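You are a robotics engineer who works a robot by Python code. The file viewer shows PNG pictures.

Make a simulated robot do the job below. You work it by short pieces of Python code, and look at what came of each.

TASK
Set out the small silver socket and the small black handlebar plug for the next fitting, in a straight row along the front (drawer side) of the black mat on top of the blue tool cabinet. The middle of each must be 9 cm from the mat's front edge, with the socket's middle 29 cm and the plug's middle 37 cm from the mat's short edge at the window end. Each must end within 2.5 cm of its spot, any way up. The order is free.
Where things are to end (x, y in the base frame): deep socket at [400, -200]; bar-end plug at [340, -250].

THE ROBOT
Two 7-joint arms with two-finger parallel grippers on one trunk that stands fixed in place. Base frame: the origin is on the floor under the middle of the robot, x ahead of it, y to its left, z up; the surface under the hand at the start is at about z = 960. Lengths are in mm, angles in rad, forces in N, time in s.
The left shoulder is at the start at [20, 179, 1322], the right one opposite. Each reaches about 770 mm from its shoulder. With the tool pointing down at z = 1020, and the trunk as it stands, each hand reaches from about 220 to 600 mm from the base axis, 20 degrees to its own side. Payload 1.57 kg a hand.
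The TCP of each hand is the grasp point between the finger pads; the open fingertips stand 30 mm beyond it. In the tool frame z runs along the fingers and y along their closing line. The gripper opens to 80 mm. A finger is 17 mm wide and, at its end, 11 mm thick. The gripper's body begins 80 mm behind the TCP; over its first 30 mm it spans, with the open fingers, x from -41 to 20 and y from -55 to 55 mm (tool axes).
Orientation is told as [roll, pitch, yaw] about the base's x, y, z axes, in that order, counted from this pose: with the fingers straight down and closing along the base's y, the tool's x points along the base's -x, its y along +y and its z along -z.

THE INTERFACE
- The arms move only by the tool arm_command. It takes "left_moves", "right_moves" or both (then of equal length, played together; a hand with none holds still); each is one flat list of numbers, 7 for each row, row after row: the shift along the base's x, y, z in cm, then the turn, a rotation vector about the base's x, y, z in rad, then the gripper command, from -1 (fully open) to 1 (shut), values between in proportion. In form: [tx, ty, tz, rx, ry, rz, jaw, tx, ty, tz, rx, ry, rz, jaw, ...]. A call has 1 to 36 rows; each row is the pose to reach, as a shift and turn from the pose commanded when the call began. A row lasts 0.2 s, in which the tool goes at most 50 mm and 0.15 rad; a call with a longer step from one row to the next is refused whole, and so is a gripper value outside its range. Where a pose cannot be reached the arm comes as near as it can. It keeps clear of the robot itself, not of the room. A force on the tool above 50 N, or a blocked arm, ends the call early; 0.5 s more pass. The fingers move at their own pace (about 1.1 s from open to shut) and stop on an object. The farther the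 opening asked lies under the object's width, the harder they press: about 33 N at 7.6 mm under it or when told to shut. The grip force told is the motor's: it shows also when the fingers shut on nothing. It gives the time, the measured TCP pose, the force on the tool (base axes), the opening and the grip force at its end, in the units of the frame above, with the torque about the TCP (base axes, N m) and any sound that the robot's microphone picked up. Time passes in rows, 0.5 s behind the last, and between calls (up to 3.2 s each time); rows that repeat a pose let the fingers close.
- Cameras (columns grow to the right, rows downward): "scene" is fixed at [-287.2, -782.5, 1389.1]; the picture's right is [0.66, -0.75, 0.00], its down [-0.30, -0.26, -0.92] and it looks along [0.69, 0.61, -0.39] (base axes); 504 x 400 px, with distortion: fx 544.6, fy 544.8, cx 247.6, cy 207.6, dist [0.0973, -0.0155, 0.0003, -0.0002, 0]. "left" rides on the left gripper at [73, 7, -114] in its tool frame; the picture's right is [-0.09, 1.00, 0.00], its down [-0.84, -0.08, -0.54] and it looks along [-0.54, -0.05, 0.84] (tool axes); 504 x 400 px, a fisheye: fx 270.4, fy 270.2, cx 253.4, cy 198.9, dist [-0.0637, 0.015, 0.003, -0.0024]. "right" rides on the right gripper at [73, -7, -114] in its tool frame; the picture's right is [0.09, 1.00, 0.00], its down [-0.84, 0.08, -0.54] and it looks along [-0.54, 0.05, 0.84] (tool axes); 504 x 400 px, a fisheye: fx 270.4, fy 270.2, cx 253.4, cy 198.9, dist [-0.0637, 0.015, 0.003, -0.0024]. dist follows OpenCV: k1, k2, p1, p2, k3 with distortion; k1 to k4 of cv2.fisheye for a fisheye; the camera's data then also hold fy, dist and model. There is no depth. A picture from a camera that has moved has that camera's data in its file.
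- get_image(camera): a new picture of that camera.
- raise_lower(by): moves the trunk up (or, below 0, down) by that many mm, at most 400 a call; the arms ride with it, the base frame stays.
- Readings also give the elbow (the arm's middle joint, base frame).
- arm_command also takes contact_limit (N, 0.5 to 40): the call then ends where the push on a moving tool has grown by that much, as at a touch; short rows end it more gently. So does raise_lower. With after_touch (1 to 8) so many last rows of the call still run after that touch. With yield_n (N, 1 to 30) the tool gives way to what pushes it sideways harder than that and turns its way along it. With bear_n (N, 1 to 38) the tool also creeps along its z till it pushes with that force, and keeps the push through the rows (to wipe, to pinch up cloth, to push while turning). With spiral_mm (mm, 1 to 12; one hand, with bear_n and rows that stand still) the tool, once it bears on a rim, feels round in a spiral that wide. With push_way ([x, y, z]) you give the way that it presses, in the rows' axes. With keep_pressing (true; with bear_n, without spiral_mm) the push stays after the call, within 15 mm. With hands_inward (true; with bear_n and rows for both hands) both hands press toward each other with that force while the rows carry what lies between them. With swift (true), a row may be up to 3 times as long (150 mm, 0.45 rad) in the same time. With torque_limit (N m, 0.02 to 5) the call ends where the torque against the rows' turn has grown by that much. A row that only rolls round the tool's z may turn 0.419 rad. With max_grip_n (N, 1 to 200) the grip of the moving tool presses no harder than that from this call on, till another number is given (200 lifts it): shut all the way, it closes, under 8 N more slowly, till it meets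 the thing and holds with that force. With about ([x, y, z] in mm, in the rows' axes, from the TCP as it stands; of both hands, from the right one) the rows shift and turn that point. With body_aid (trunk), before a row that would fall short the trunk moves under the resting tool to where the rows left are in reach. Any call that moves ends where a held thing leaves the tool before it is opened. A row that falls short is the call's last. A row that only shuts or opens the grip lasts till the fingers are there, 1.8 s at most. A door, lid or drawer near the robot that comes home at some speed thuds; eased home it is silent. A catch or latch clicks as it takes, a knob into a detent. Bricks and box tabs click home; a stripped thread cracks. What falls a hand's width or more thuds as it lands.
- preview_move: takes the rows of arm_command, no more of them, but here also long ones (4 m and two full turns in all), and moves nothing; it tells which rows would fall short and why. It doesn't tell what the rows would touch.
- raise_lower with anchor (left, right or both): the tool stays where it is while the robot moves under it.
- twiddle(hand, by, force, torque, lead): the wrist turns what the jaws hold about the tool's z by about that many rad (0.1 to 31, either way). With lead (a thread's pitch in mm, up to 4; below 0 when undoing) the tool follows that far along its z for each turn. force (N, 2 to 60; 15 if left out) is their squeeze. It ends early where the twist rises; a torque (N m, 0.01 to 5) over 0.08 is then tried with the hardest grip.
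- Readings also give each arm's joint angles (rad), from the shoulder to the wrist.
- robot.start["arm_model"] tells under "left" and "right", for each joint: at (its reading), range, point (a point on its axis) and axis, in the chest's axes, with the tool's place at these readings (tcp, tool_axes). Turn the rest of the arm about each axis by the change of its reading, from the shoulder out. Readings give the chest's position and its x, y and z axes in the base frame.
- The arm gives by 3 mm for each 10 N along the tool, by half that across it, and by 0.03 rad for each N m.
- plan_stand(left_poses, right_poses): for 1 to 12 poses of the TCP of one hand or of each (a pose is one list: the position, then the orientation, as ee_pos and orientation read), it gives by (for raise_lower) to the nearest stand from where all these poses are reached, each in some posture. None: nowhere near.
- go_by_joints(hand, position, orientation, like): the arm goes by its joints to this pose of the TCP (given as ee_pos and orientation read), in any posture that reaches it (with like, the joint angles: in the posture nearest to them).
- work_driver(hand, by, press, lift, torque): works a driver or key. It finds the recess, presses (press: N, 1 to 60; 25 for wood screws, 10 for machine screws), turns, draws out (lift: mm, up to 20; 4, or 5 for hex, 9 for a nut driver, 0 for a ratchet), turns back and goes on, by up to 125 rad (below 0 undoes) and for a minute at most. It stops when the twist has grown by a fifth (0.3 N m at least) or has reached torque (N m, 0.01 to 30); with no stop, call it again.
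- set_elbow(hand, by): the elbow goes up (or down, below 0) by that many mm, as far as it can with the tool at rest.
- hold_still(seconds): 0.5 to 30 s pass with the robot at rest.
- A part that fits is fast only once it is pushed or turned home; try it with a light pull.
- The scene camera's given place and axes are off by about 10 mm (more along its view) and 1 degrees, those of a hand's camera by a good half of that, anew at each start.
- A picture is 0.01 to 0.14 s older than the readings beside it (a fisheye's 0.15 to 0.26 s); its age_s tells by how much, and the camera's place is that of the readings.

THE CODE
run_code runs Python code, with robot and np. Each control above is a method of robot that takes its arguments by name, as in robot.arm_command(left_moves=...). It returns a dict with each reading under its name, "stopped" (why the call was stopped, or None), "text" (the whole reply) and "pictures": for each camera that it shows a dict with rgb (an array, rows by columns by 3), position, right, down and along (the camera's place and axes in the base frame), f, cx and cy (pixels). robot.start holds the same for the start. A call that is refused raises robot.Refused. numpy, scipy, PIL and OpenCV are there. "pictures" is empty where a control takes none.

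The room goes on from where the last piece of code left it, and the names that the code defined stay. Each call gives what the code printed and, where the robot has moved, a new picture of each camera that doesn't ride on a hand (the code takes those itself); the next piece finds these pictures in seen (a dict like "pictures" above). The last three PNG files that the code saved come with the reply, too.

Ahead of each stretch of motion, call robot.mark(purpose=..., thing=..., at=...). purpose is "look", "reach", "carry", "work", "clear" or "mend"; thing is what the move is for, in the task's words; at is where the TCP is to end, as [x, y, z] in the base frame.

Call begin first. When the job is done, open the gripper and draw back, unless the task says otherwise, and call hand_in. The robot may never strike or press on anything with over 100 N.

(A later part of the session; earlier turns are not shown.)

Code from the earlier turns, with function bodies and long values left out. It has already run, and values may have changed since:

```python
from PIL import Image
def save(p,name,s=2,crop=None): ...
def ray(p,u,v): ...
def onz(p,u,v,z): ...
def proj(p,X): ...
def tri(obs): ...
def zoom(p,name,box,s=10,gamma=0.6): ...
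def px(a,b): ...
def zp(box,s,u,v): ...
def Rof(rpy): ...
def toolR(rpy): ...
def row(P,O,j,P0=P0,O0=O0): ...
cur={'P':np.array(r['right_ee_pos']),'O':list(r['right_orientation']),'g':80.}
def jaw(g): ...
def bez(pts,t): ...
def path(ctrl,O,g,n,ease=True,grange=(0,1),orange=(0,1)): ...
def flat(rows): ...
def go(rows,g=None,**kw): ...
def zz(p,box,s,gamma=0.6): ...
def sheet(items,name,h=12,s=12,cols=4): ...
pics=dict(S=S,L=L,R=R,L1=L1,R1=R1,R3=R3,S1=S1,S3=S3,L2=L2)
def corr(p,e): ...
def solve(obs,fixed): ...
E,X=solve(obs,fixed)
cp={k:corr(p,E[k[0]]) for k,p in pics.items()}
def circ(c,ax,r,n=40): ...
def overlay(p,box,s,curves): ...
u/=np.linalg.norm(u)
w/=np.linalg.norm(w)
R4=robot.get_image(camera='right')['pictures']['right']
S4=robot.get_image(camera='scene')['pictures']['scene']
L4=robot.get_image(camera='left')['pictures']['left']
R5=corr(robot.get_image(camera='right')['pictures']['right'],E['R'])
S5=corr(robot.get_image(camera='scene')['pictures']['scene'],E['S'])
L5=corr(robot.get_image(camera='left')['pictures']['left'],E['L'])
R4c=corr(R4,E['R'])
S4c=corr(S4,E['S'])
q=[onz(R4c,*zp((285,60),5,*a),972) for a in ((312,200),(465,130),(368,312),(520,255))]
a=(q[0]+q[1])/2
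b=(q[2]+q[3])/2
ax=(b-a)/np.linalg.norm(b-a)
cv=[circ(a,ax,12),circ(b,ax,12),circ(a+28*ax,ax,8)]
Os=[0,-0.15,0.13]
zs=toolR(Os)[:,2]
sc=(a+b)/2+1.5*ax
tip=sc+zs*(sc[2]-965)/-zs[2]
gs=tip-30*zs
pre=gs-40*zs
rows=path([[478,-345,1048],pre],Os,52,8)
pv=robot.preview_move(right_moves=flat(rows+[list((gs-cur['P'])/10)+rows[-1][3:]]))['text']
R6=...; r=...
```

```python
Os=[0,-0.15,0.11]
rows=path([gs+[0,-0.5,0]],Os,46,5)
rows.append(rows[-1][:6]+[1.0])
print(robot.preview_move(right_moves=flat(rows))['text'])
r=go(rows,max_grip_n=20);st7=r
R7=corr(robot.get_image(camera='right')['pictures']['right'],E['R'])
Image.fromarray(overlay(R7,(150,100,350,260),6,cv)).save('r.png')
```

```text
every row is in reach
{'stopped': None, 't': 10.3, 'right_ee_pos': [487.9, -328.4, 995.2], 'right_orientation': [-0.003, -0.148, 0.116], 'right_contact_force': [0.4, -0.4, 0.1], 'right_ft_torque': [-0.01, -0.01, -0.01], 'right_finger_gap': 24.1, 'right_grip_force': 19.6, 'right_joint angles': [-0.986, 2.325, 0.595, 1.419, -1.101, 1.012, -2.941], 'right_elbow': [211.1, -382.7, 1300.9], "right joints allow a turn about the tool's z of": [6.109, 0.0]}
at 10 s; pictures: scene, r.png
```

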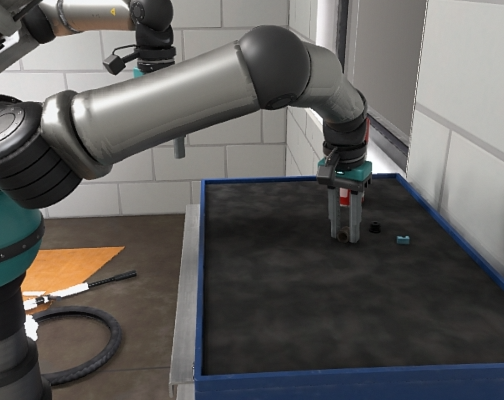

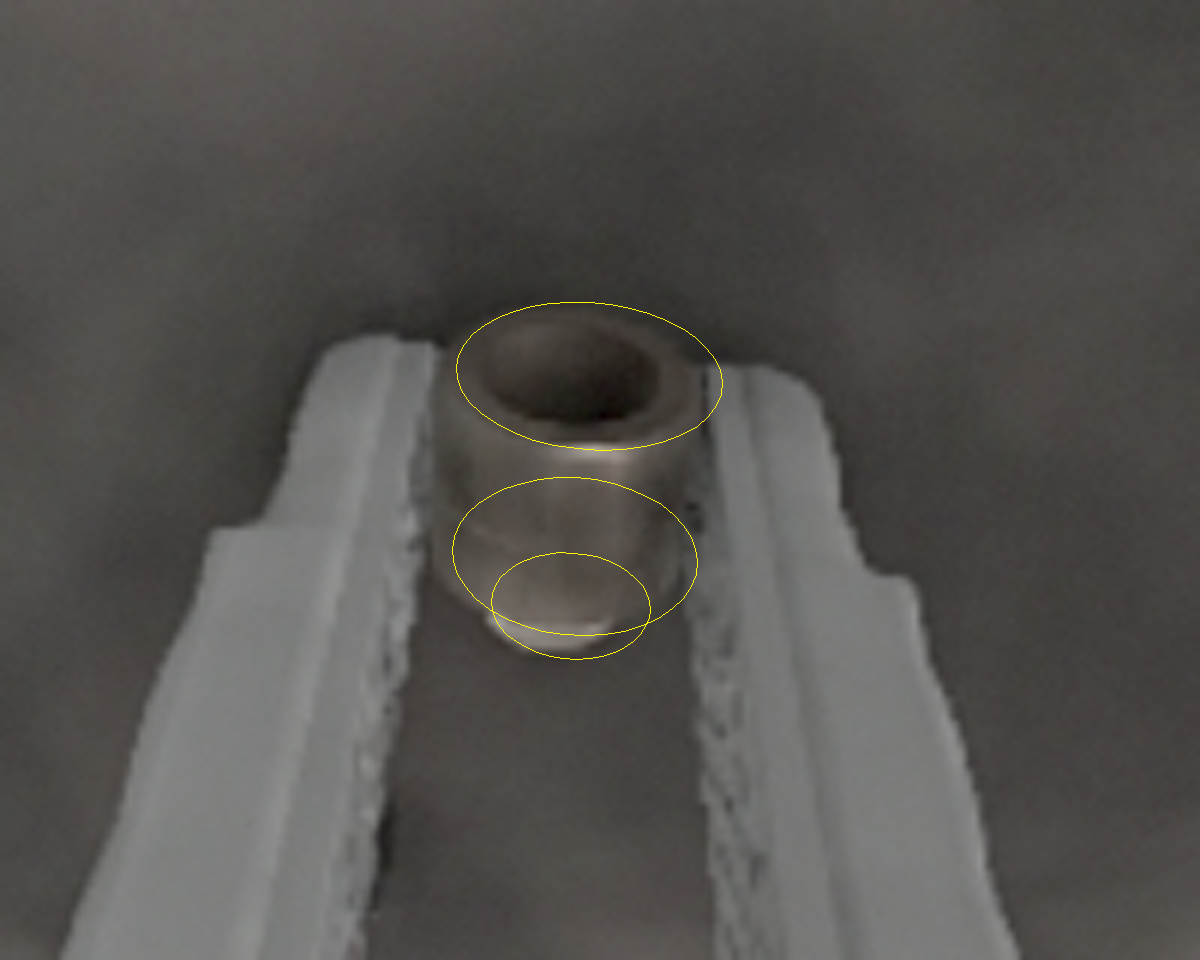

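```python
Pg=np.array(st7['right_ee_pos']);Tg=toolR(st7['right_orientation'])
off=Tg.T@(a+14*ax-Pg); off[1]=0; print(off)
Ot=[0,-0.148,-0.3]
tgt=np.array([397.,-200,972]);Pt=tgt-toolR(Ot)@off;print(Pt)
robot.mark(purpose='carry',thing='small silver socket',at=[float(v) for v in Pt.round()])
cur['g']=0
rows=path([Pg+[0,0,65],Pt+[0,0,65],Pt+[0,0,9]],Ot,0,12,orange=(0.1,0.85))
pv=robot.preview_move(right_moves=flat(rows+[list((Pt-cur['P'])/10)+rows[-1][3:]]))['text'];print(pv)
if 'every row' in pv:
    r=go(rows)
    R8=corr(robot.get_image(camera='right')['pictures']['right'],E['R'])
    Image.fromarray(zz(R8,(150,100,350,260),6)).save('r.png')
    if r['stopped'] is None and r['right_finger_gap']>20:
        rows=path([Pt+[0,0,-4]],Ot,0,5,ease=False)
        r=go(rows,contact_limit=3)
```

```text
[-4.03980884  0.         24.05342216]
[ 389.79430744 -197.77101809  995.19475819]
every row is in reach
{'stopped': None, 't': 13.1, 'right_ee_pos': [390.7, -196.3, 1003.5], 'right_orientation': [0.005, -0.144, -0.304], 'right_contact_force': [0.4, -0.2, -1.0], 'right_ft_torque': [-0.01, 0.02, 0.01], 'right_finger_gap': 24.1, 'right_grip_force': 18.8, 'right_joint angles': [-0.796, 2.421, 0.6, 2.042, -1.347, 0.965, -1.819], 'right_elbow': [195.9, -359.7, 1343.6], "right joints allow a turn about the tool's z of": [4.887, -1.222]}
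{'stopped': "stopped in row 5 (right hand): the force on the tool changed by as much as was asked; the commanded pose now lies on the row's line, as far along as the tool got", 't': 14.6, 'right_ee_pos': [388.7, -197.2, 996.4], 'right_orientation': [0.0, -0.152, -0.306], 'right_contact_force': [-0.5, -1.0, -0.3], 'right_ft_torque': [0.01, 0.02, -0.02], 'right_finger_gap': 24.1, 'right_grip_force': 18.6, 'right_joint angles': [-0.808, 2.426, 0.585, 2.054, -1.382, 0.942, -1.792], 'right_elbow': [203.3, -356.8, 1342.1], "right joints allow a turn about the tool's z of": [4.712, -1.222]}
["stopped in row 5 (right hand): the force on the tool changed by as much as was asked; the commanded pose now lies on the row's line, as far along as the tool got"]
at 15 s; pictures: scene, r.png
```

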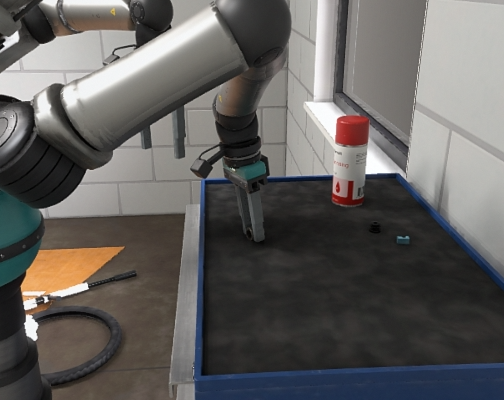

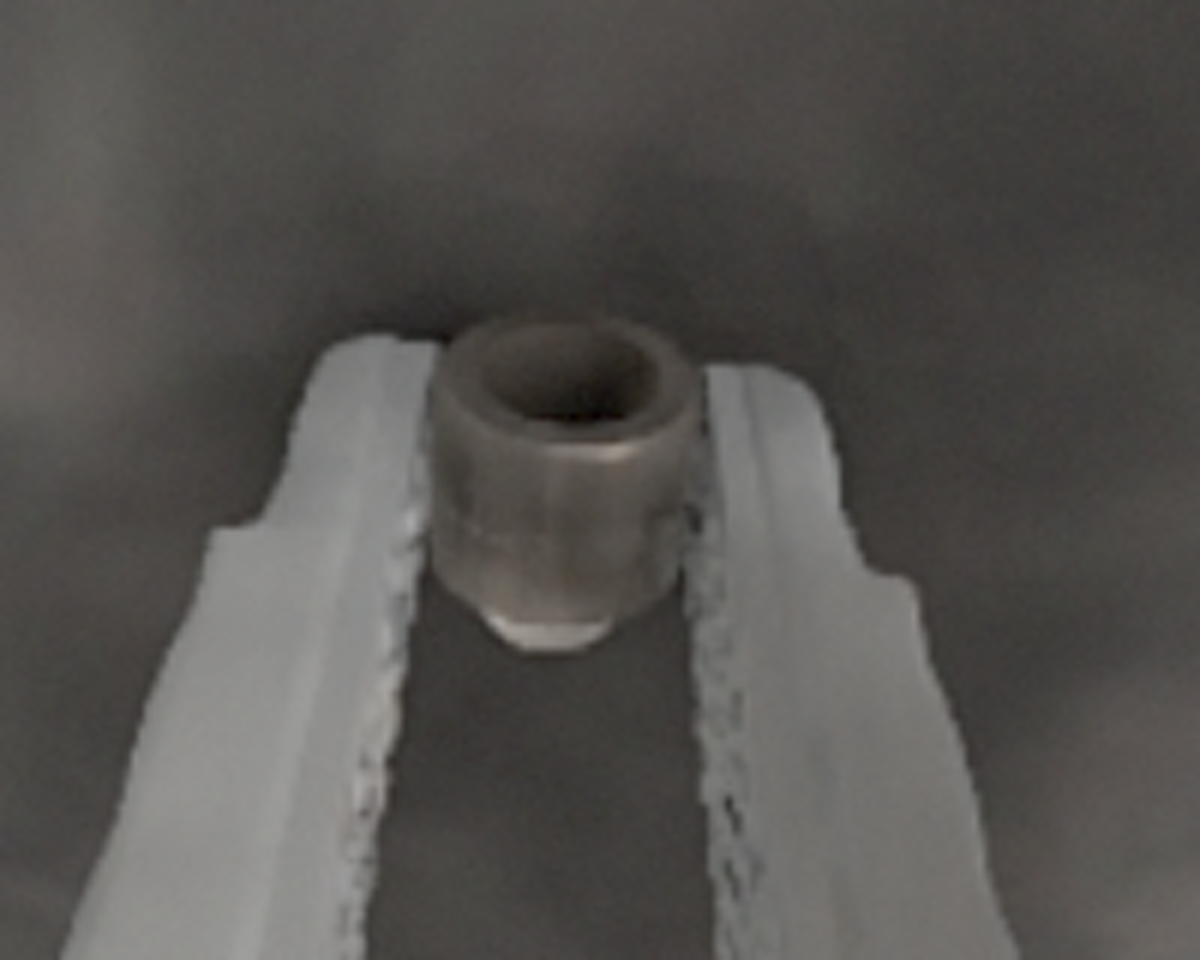

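```python
print('plug',tri([(R6,*zp((150,100),6,328,723)),(cp['R3'],364.6,186.2),(cp['S'],375,222.2),(cp['R'],210.6,264)]), onz(R6,*zp((150,100),6,328,723),977))
Op=[0,-0.3,-0.33];zq=toolR(Op)[:,2]
pc=np.array([560.5,-348,971.])
gp=pc+zq*(pc[2]-966.5)/-zq[2]-30*zq; prep=gp-40*zq
print(gp,prep)
Pn=cur['P'].copy()
robot.mark(purpose='clear',thing='small silver socket',at=[float(v) for v in (Pn+[0,0,35]).round()])
rows=[[0,0,0,0,0,0,jaw(30)]]*3
r=go(rows)
R9=corr(robot.get_image(camera='right')['pictures']['right'],E['R'])
Image.fromarray(zz(R9,(150,100,350,260),6)).save('l.png')
if r['right_finger_gap']>27:
    robot.mark(purpose='reach',thing='small black handlebar plug',at=[float(v) for v in gp.round()])
    Pn=cur['P'].copy()
    rows=[[0,0,0.5,0,0,0,jaw(35)],[0,0,1.7,0,0,0,jaw(40)]]
    keep=dict(cur);cur['P']=Pn+[0,0,17];cur['g']=40
    rr=path([Pn+[0,0,70],prep+[-40,30,35],prep],Op,44,10,orange=(0.1,0.9))
    cur.update(keep)
    for x in rr: x[2]+=1.7
    rows+=rr
    pv=robot.preview_move(right_moves=flat(rows+[list((gp-cur['P'])/10)+rows[-1][3:]]))['text'];print(pv)
    if 'every row' in pv:
        r=go(rows)
        R10=corr(robot.get_image(camera='right')['pictures']['right'],E['R'])
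        cvp=[circ([pc[0],pc[1],977],[0,0,1],8),circ([pc[0],pc[1],977],[0,0,1],2.5),circ([pc[0],pc[1],960],[0,0,1],10)]
        Image.fromarray(overlay(R10,(180,100,320,220),8,cvp)).save('r.png')
```

```text
plug (array([ 561.1, -347.9,  976.9]), [1.4, 0.3, 0.0, 1.1]) [ 562.86260494 -347.51375163  977.        ]
[ 553.42966449 -345.57823427  995.16009467] [ 542.24667934 -341.74778376 1033.37355424]
{'stopped': None, 't': 15.6, 'right_ee_pos': [388.7, -197.2, 996.4], 'right_orientation': [0.0, -0.152, -0.306], 'right_contact_force': [0.1, 0.7, 0.0], 'right_mean force': [0.51, -0.05, -0.02], 'right_ft_torque': [-0.02, 0.01, 0.0], 'right_finger_gap': 30.0, 'right_grip_force': 0.1, 'right_joint angles': [-0.808, 2.426, 0.585, 2.054, -1.382, 0.942, -1.792], 'right_elbow': [203.3, -356.8, 1342.1], "right joints allow a turn about the tool's z of": [4.712, -1.222]}
every row is in reach
{'stopped': None, 't': 18.5, 'right_ee_pos': [542.2, -340.9, 1031.6], 'right_orientation': [0.001, -0.299, -0.326], 'right_contact_force': [0.5, -0.7, -0.3], 'right_ft_torque': [-0.01, -0.01, 0.02], 'right_finger_gap': 43.6, 'right_grip_force': 0.0, 'right_joint angles': [-1.026, 2.398, 0.681, 1.26, -1.21, 1.012, -2.489], 'right_elbow': [227.1, -361.9, 1298.6], "right joints allow a turn about the tool's z of": [5.585, -0.524]}
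at 18 s; pictures: scene, l.png, r.png
```

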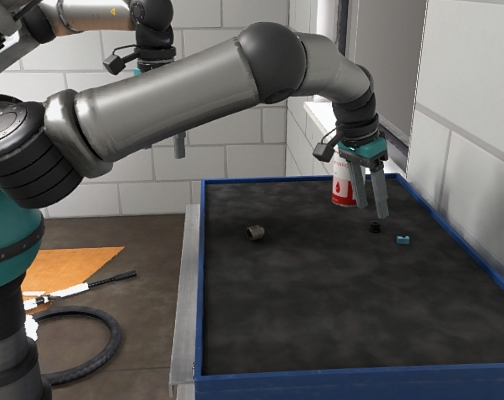

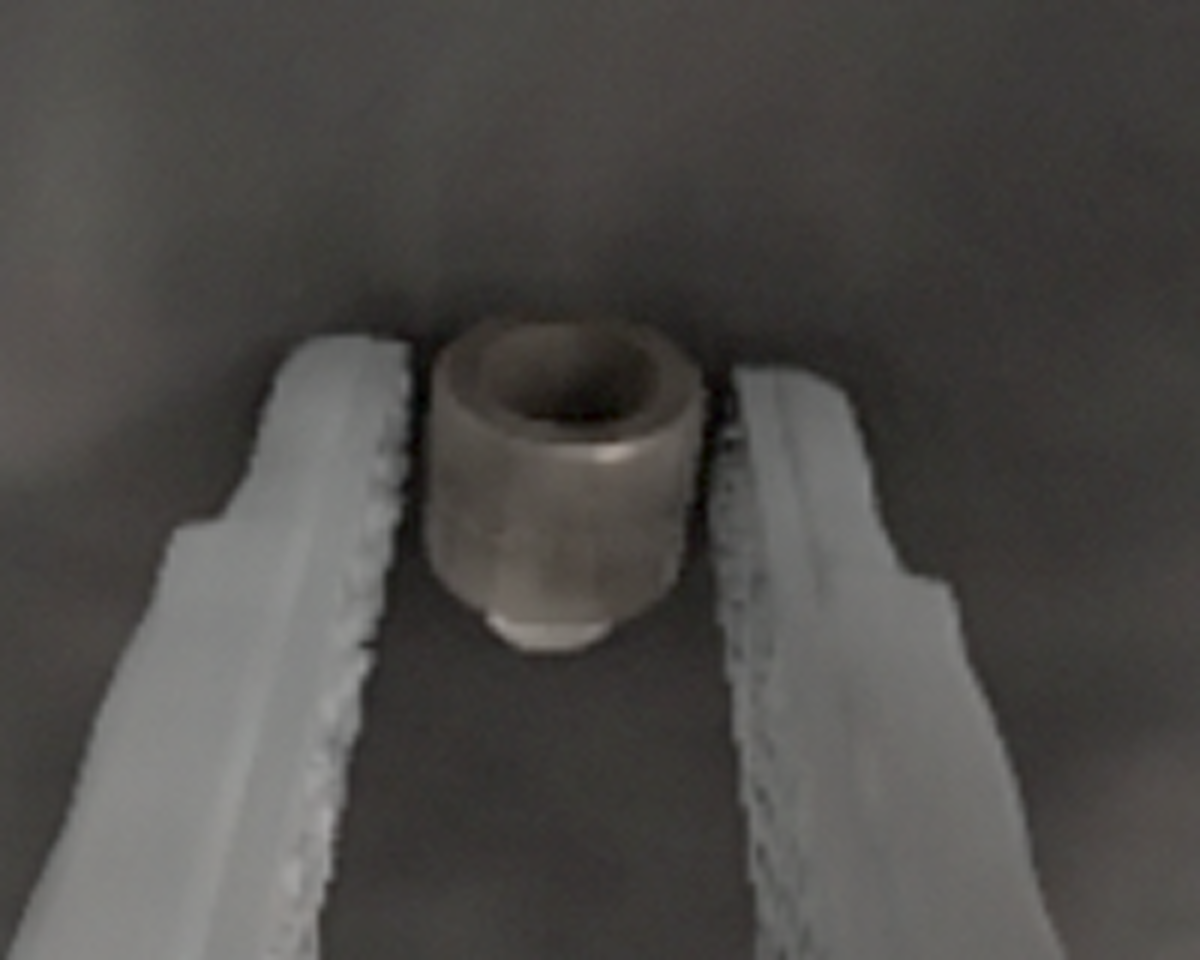

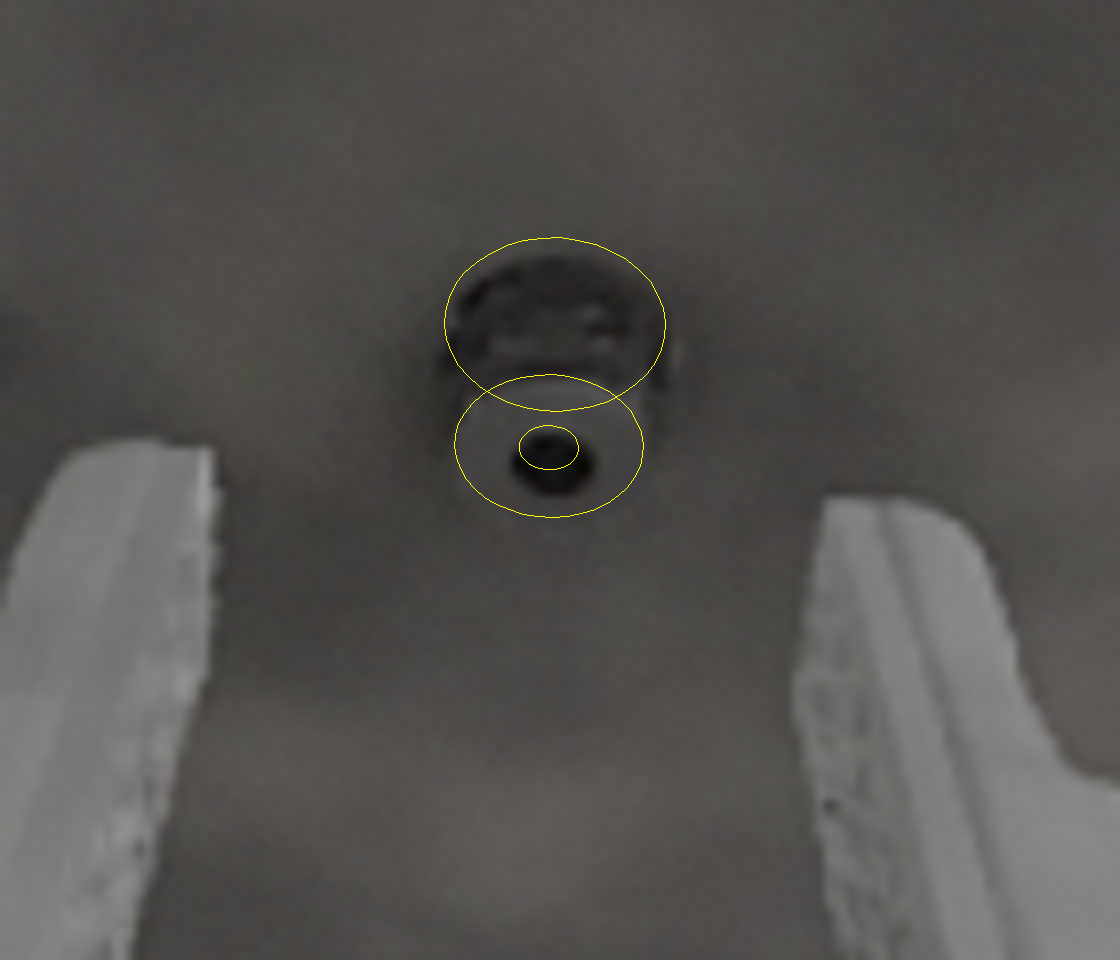

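```python
S10=seen['scene']
ph=onz(R10,*zp((180,100),8,553,465),977);print(ph)
pc=np.array([ph[0],ph[1],971.])
gp=pc+zq*(pc[2]-966.5)/-zq[2]-30*zq
rows=path([gp],Op,38,5)
rows.append(rows[-1][:6]+[1.0])
pv=robot.preview_move(right_moves=flat(rows))['text'];print(gp,pv)
if 'every row' in pv:
    r=go(rows,max_grip_n=15);st11=r
    R11=corr(robot.get_image(camera='right')['pictures']['right'],E['R'])
    Image.fromarray(zz(R11,(180,120,320,240),8)).save('r.png')
```

```text
[ 562.5156329  -348.09341024  977.        ]
[ 555.44529739 -345.67164451  995.16009467] every row is in reach
{'stopped': None, 't': 21.0, 'right_ee_pos': [556.4, -346.6, 995.6], 'right_orientation': [0.0, -0.3, -0.332], 'right_contact_force': [-0.5, 0.2, -0.2], 'right_ft_torque': [-0.02, -0.01, 0.04], 'right_finger_gap': 21.9, 'right_grip_force': 12.9, 'right_joint angles': [-1.145, 2.44, 0.691, 1.155, -1.185, 0.951, -2.522], 'right_elbow': [241.3, -353.0, 1280.0], "right joints allow a turn about the tool's z of": [5.585, -0.349]}
at 21 s; pictures: scene, r.png
```

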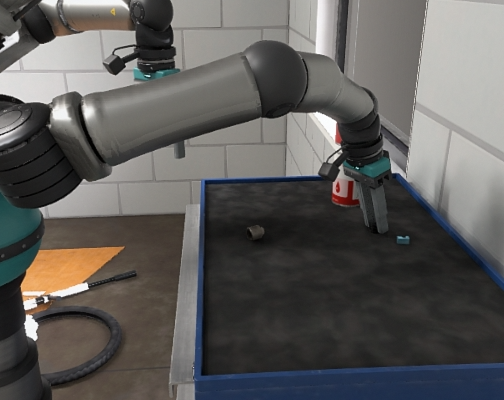

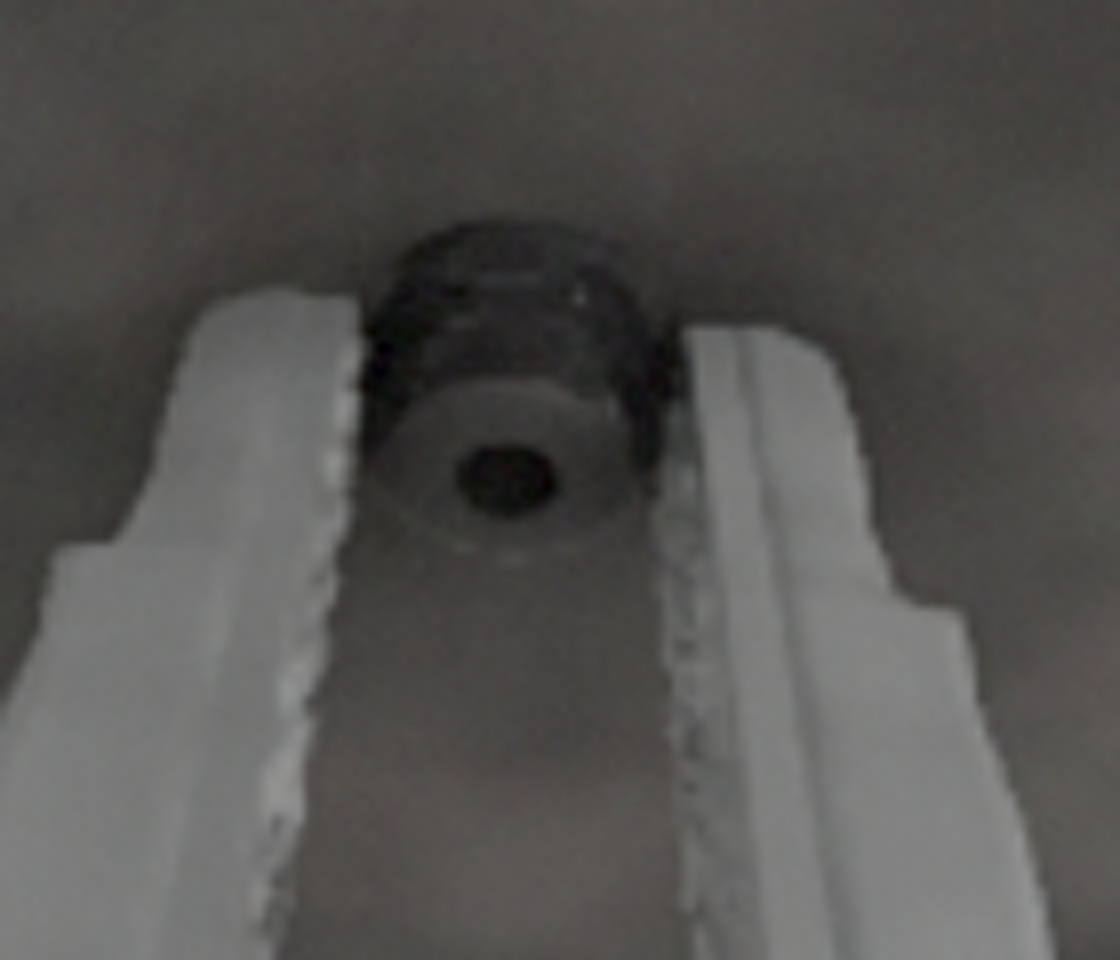

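```python
Pg=np.array(st11['right_ee_pos']);Tg=toolR(st11['right_orientation'])
offp=Tg.T@(pc-Pg);offp[1]=0;print(offp)
Ot=[0,-0.3,-0.4]
Pt=np.array([340.,-254,971])-toolR(Ot)@offp;print(Pt)
robot.mark(purpose='carry',thing='small black handlebar plug',at=[float(v) for v in Pt.round()])
cur['g']=0
rows=path([Pg+[-5,2,50],Pt+[0,0,50],Pt+[0,0,9]],Ot,0,13,orange=(0.1,0.85))
pv=robot.preview_move(right_moves=flat(rows+[list((Pt-cur['P'])/10)+rows[-1][3:]]))['text'];print(pv)
if 'every row' in pv:
    r=go(rows)
    R12=corr(robot.get_image(camera='right')['pictures']['right'],E['R'])
    Image.fromarray(zz(R12,(180,120,320,240),8)).save('r.png')
    if r['stopped'] is None and r['right_finger_gap']>14:
        rows=path([Pt+[0,0,-3]],Ot,0,5,ease=False)
        r=go(rows,contact_limit=2.5)
        R13=corr(robot.get_image(camera='right')['pictures']['right'],E['R'])
        Image.fromarray(zz(R13,(180,120,320,240),8)).save('l.png')
```

```text
[ 1.2813405   0.         25.35372433]
[ 334.22639684 -251.55895974  995.6       ]
every row is in reach
{'stopped': None, 't': 24.1, 'right_ee_pos': [334.2, -251.8, 1005.6], 'right_orientation': [-0.007, -0.298, -0.396], 'right_contact_force': [0.1, 1.1, 0.1], 'right_ft_torque': [0.03, -0.02, -0.01], 'right_finger_gap': 21.9, 'right_grip_force': 12.5, 'right_joint angles': [-0.571, 2.145, 0.41, 2.375, -1.726, 1.061, -1.546], 'right_elbow': [133.9, -421.3, 1330.5], "right joints allow a turn about the tool's z of": [4.538, -1.396]}
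{'stopped': "stopped in row 5 (right hand): the force on the tool changed by as much as was asked; the commanded pose now lies on the row's line, as far along as the tool got", 't': 25.6, 'right_ee_pos': [334.1, -250.9, 995.1], 'right_orientation': [0.004, -0.302, -0.397], 'right_contact_force': [-0.1, 0.5, 1.7], 'right_ft_torque': [0.01, -0.01, -0.02], 'right_finger_gap': 21.9, 'right_grip_force': 12.5, 'right_joint angles': [-0.597, 2.142, 0.4, 2.384, -1.773, 1.04, -1.515], 'right_elbow': [135.5, -420.1, 1326.2], "right joints allow a turn about the tool's z of": [4.538, -1.571]}
["stopped in row 5 (right hand): the force on the tool changed by as much as was asked; the commanded pose now lies on the row's line, as far along as the tool got"]
at 26 s; pictures: scene, r.png, l.png
```

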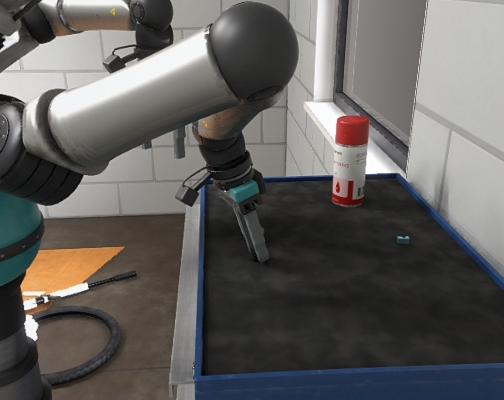

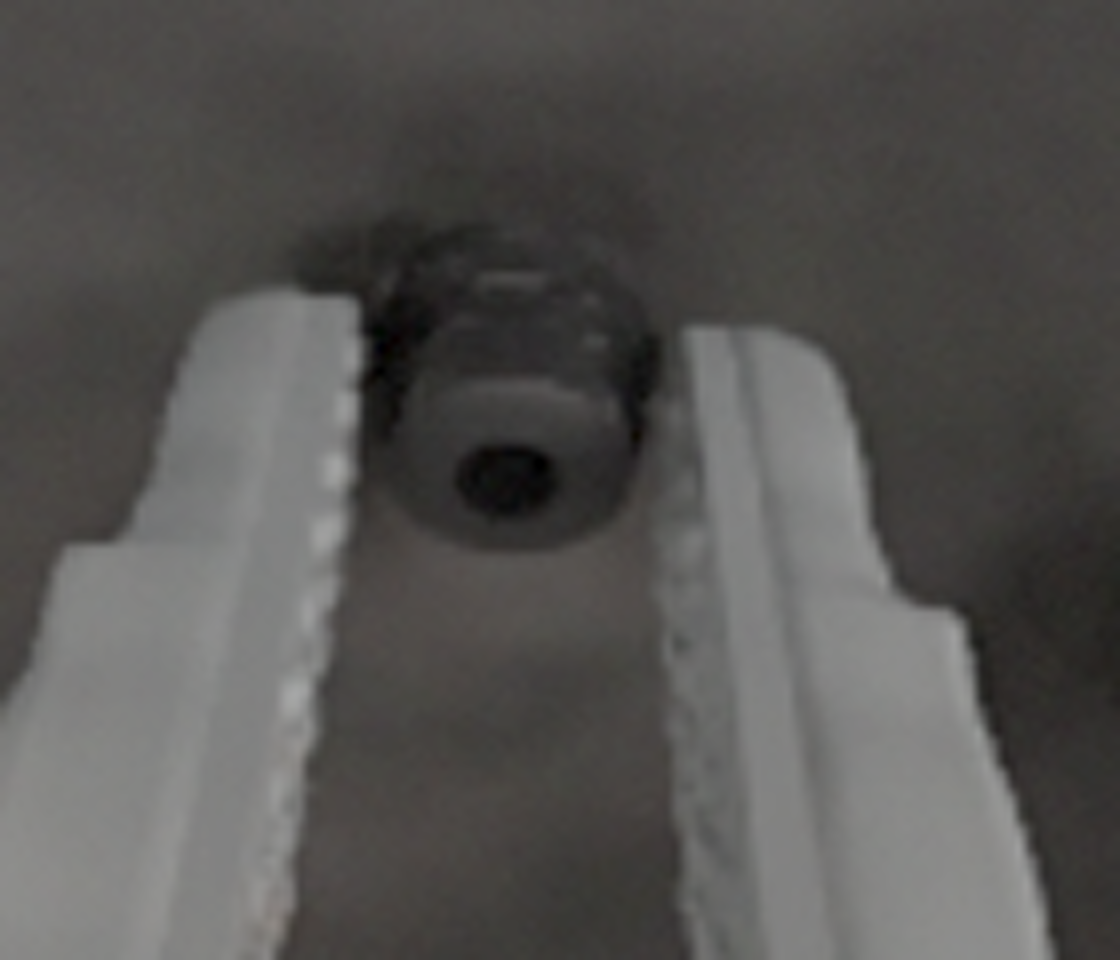

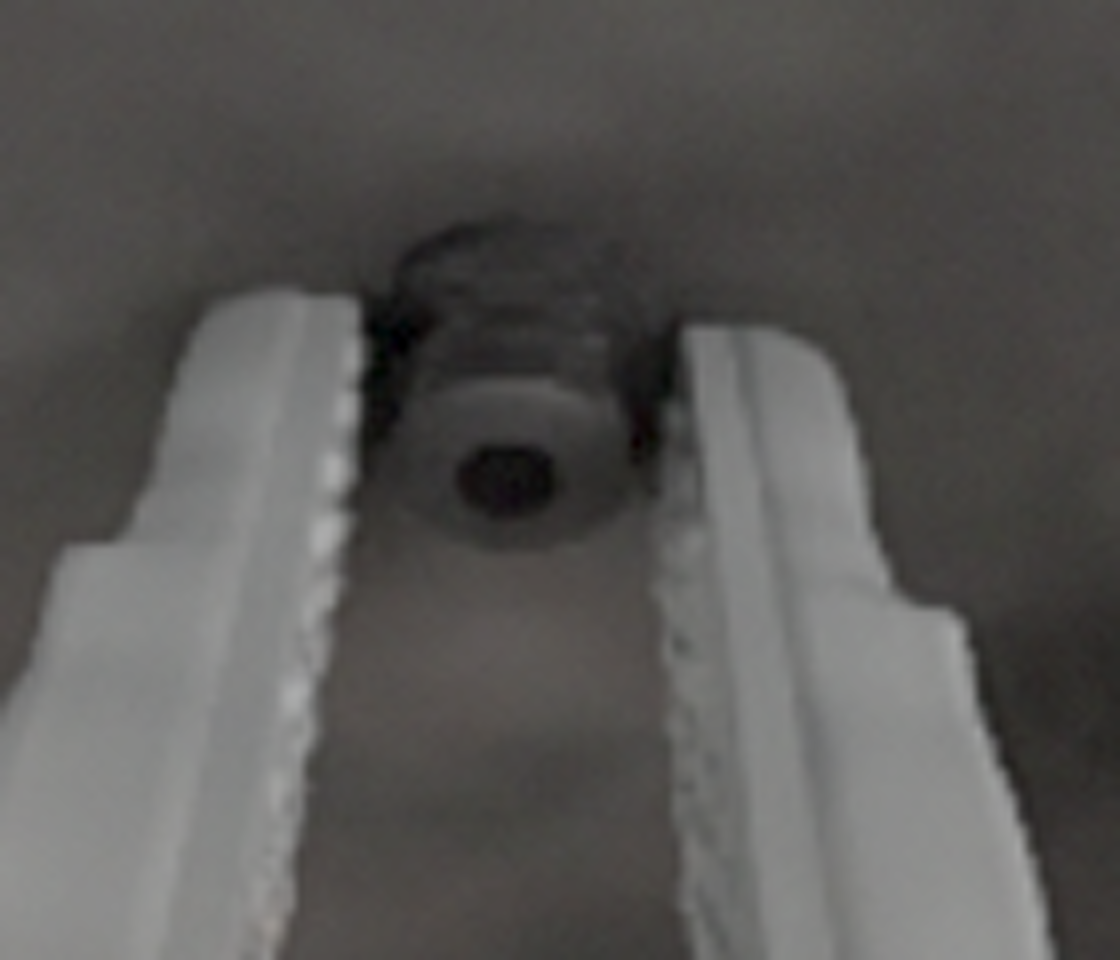

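```python
Pn=cur['P'].copy();End=np.array([325.,-290,1110])
robot.mark(purpose='clear',thing='small black handlebar plug',at=[float(v) for v in End])
rows=[[0,0,0,0,0,0,jaw(36)]]
cur['g']=36
rows+=path([Pn+[0,0,70],End],[0,-0.1,-0.3],80,9,grange=(0.2,0.9),orange=(0.2,1))
pv=robot.preview_move(right_moves=flat(rows))['text'];print(pv)
if 'every row' in pv:
    r=go(rows)
    R14=corr(robot.get_image(camera='right')['pictures']['right'],E['R']);S14=corr(robot.get_image(camera='scene')['pictures']['scene'],E['S']);L14=corr(robot.get_image(camera='left')['pictures']['left'],E['L'])
    c=X['A']+6*(u+w);sp1=c+290*u+90*w;sp2=c+370*u+90*w
    cvs=[circ([400,-200,971],[0,0,1],25),circ([340,-250,968],[0,0,1],25)]
    Image.fromarray(overlay(R14,(150,100,450,320),4,cvs)).save('r.png')
    Image.fromarray(overlay(S14,(190,160,430,300),5,cvs)).save('s.png')
    Image.fromarray(overlay(L14,(0,60,300,300),4,cvs)).save('l.png')
```

```text
every row is in reach
{'stopped': None, 't': 28.3, 'right_ee_pos': [325.0, -291.4, 1109.5], 'right_orientation': [0.003, -0.105, -0.3], 'right_contact_force': [0.2, 0.0, 0.0], 'right_ft_torque': [-0.02, -0.01, -0.02], 'right_finger_gap': 79.9, 'right_grip_force': 0.0, 'right_joint angles': [-0.244, 2.023, 0.445, 2.121, -1.196, 1.424, -2.147], 'right_elbow': [76.6, -437.3, 1328.9], "right joints allow a turn about the tool's z of": [5.411, -0.873]}
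at 28 s; pictures: scene, r.png, s.png, l.png
```

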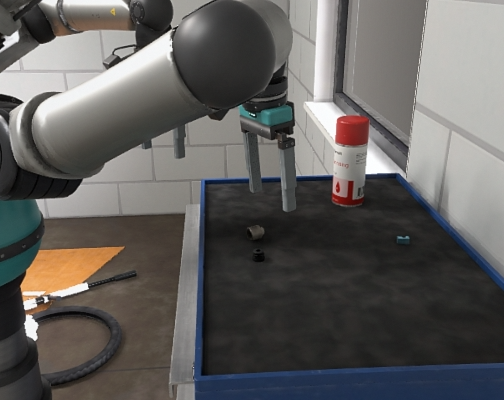

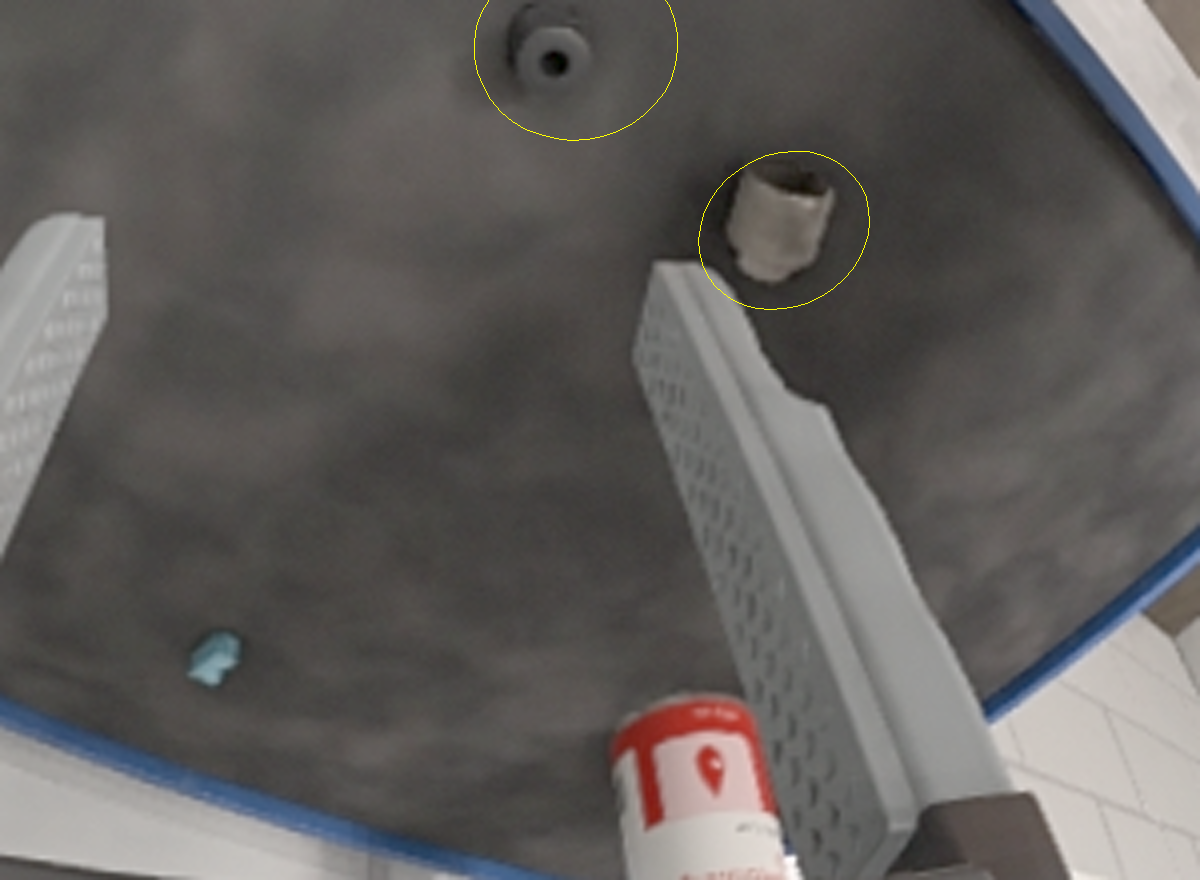

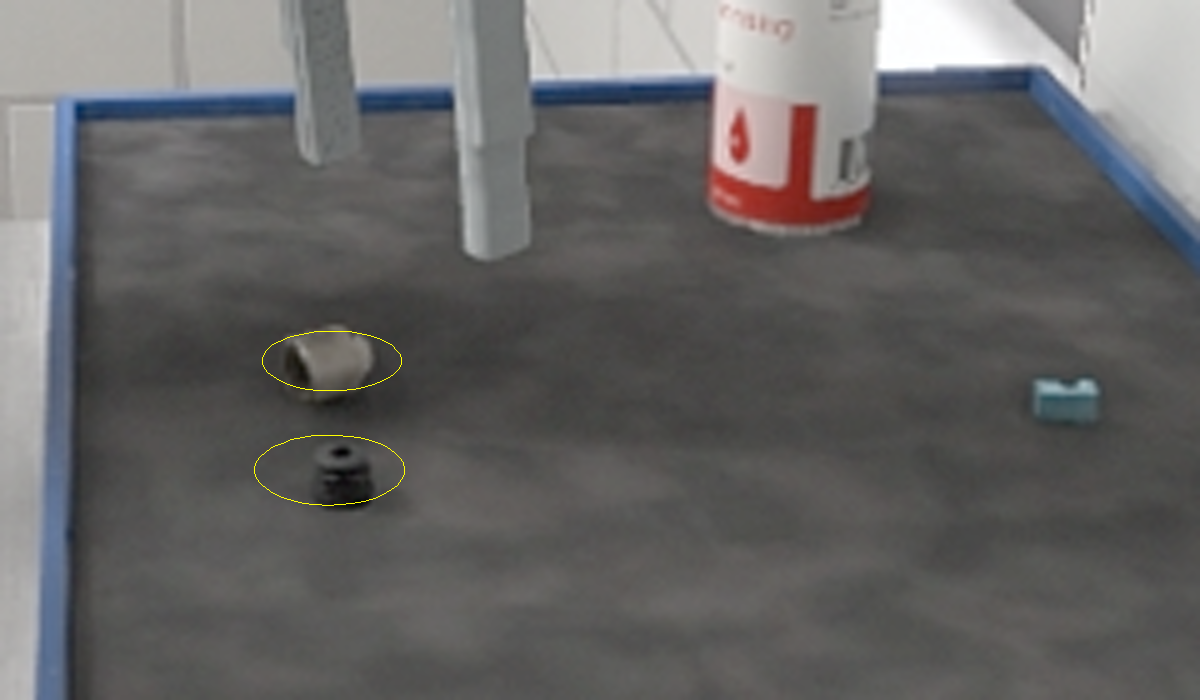

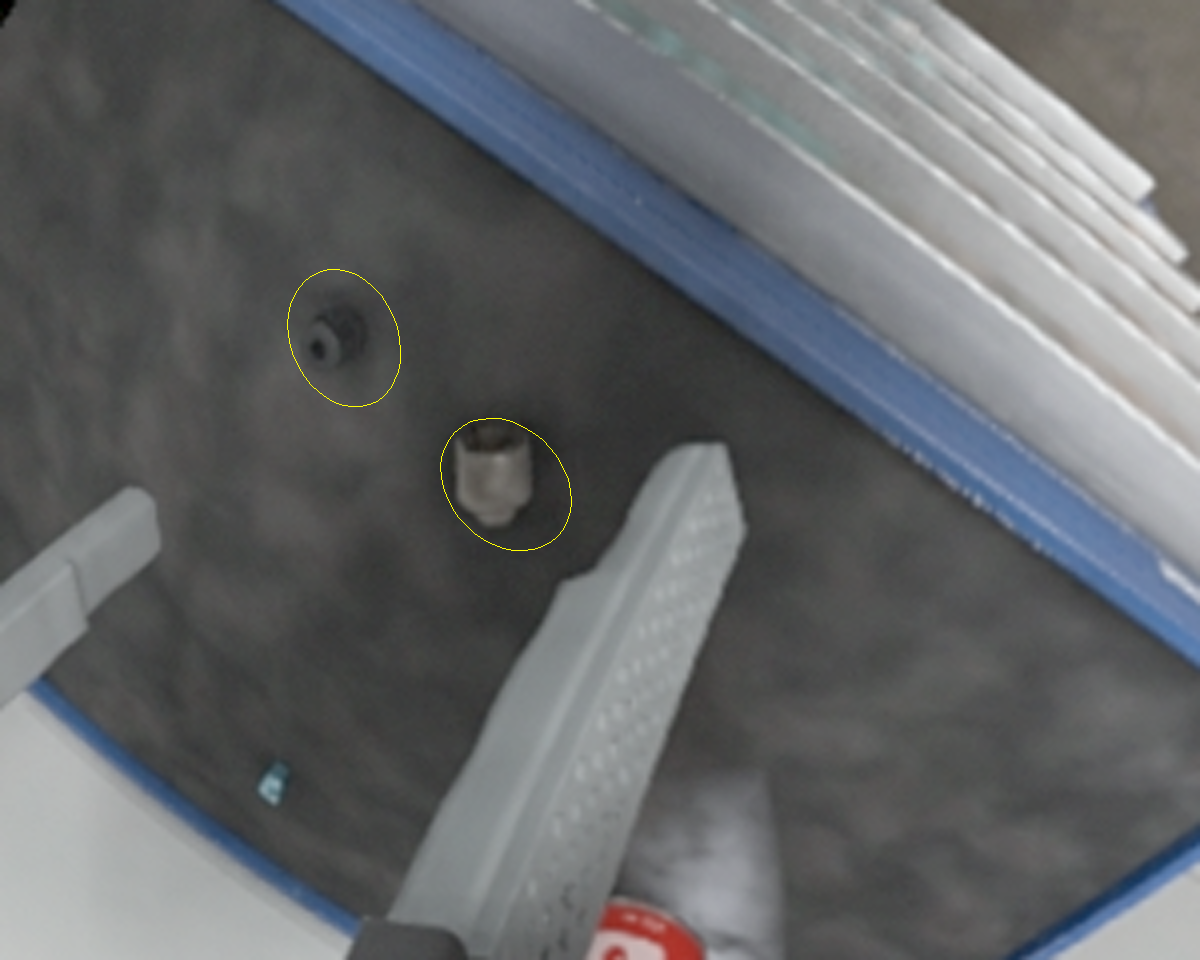

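```python
so=tri([(R14,*zp((150,100),4,779,222)),(S14,*zp((190,160),5,327,364)),(L14,*zp((0,60),4,494,476))])
pg=tri([(R14,*zp((150,100),4,555,63)),(S14,*zp((190,160),5,342,453)),(L14,*zp((0,60),4,318,348))])
for n,q in (('socket',so),('plug',pg)):
    d=q[0]-c;print(n,q,'from front',round(d@w,1),'from window end',round(d@u,1))
Sn=robot.get_image(camera='scene')['pictures']['scene']
Image.fromarray(np.hstack([zz(p,(235,215,275,270),12) for p in (S10,Sn)])).save('s.png')
```

```text
socket (array([ 395.6, -202. ,  971.7]), [0.2, 0.3, 0.1]) from front 94.7 from window end 290.4
plug (array([ 339.5, -256. ,  975.7]), [0.6, 0.3, 0.7]) from front 93.6 from window end 368.3
at 28 s; pictures: s.png
```

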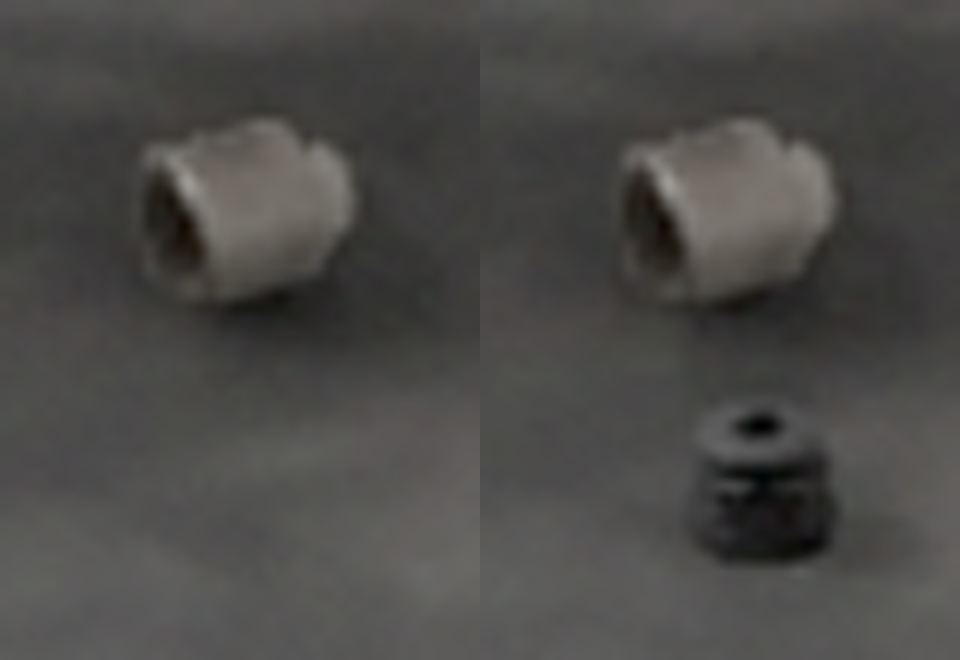

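Request:
hand_in()

```text
Handed in.
```

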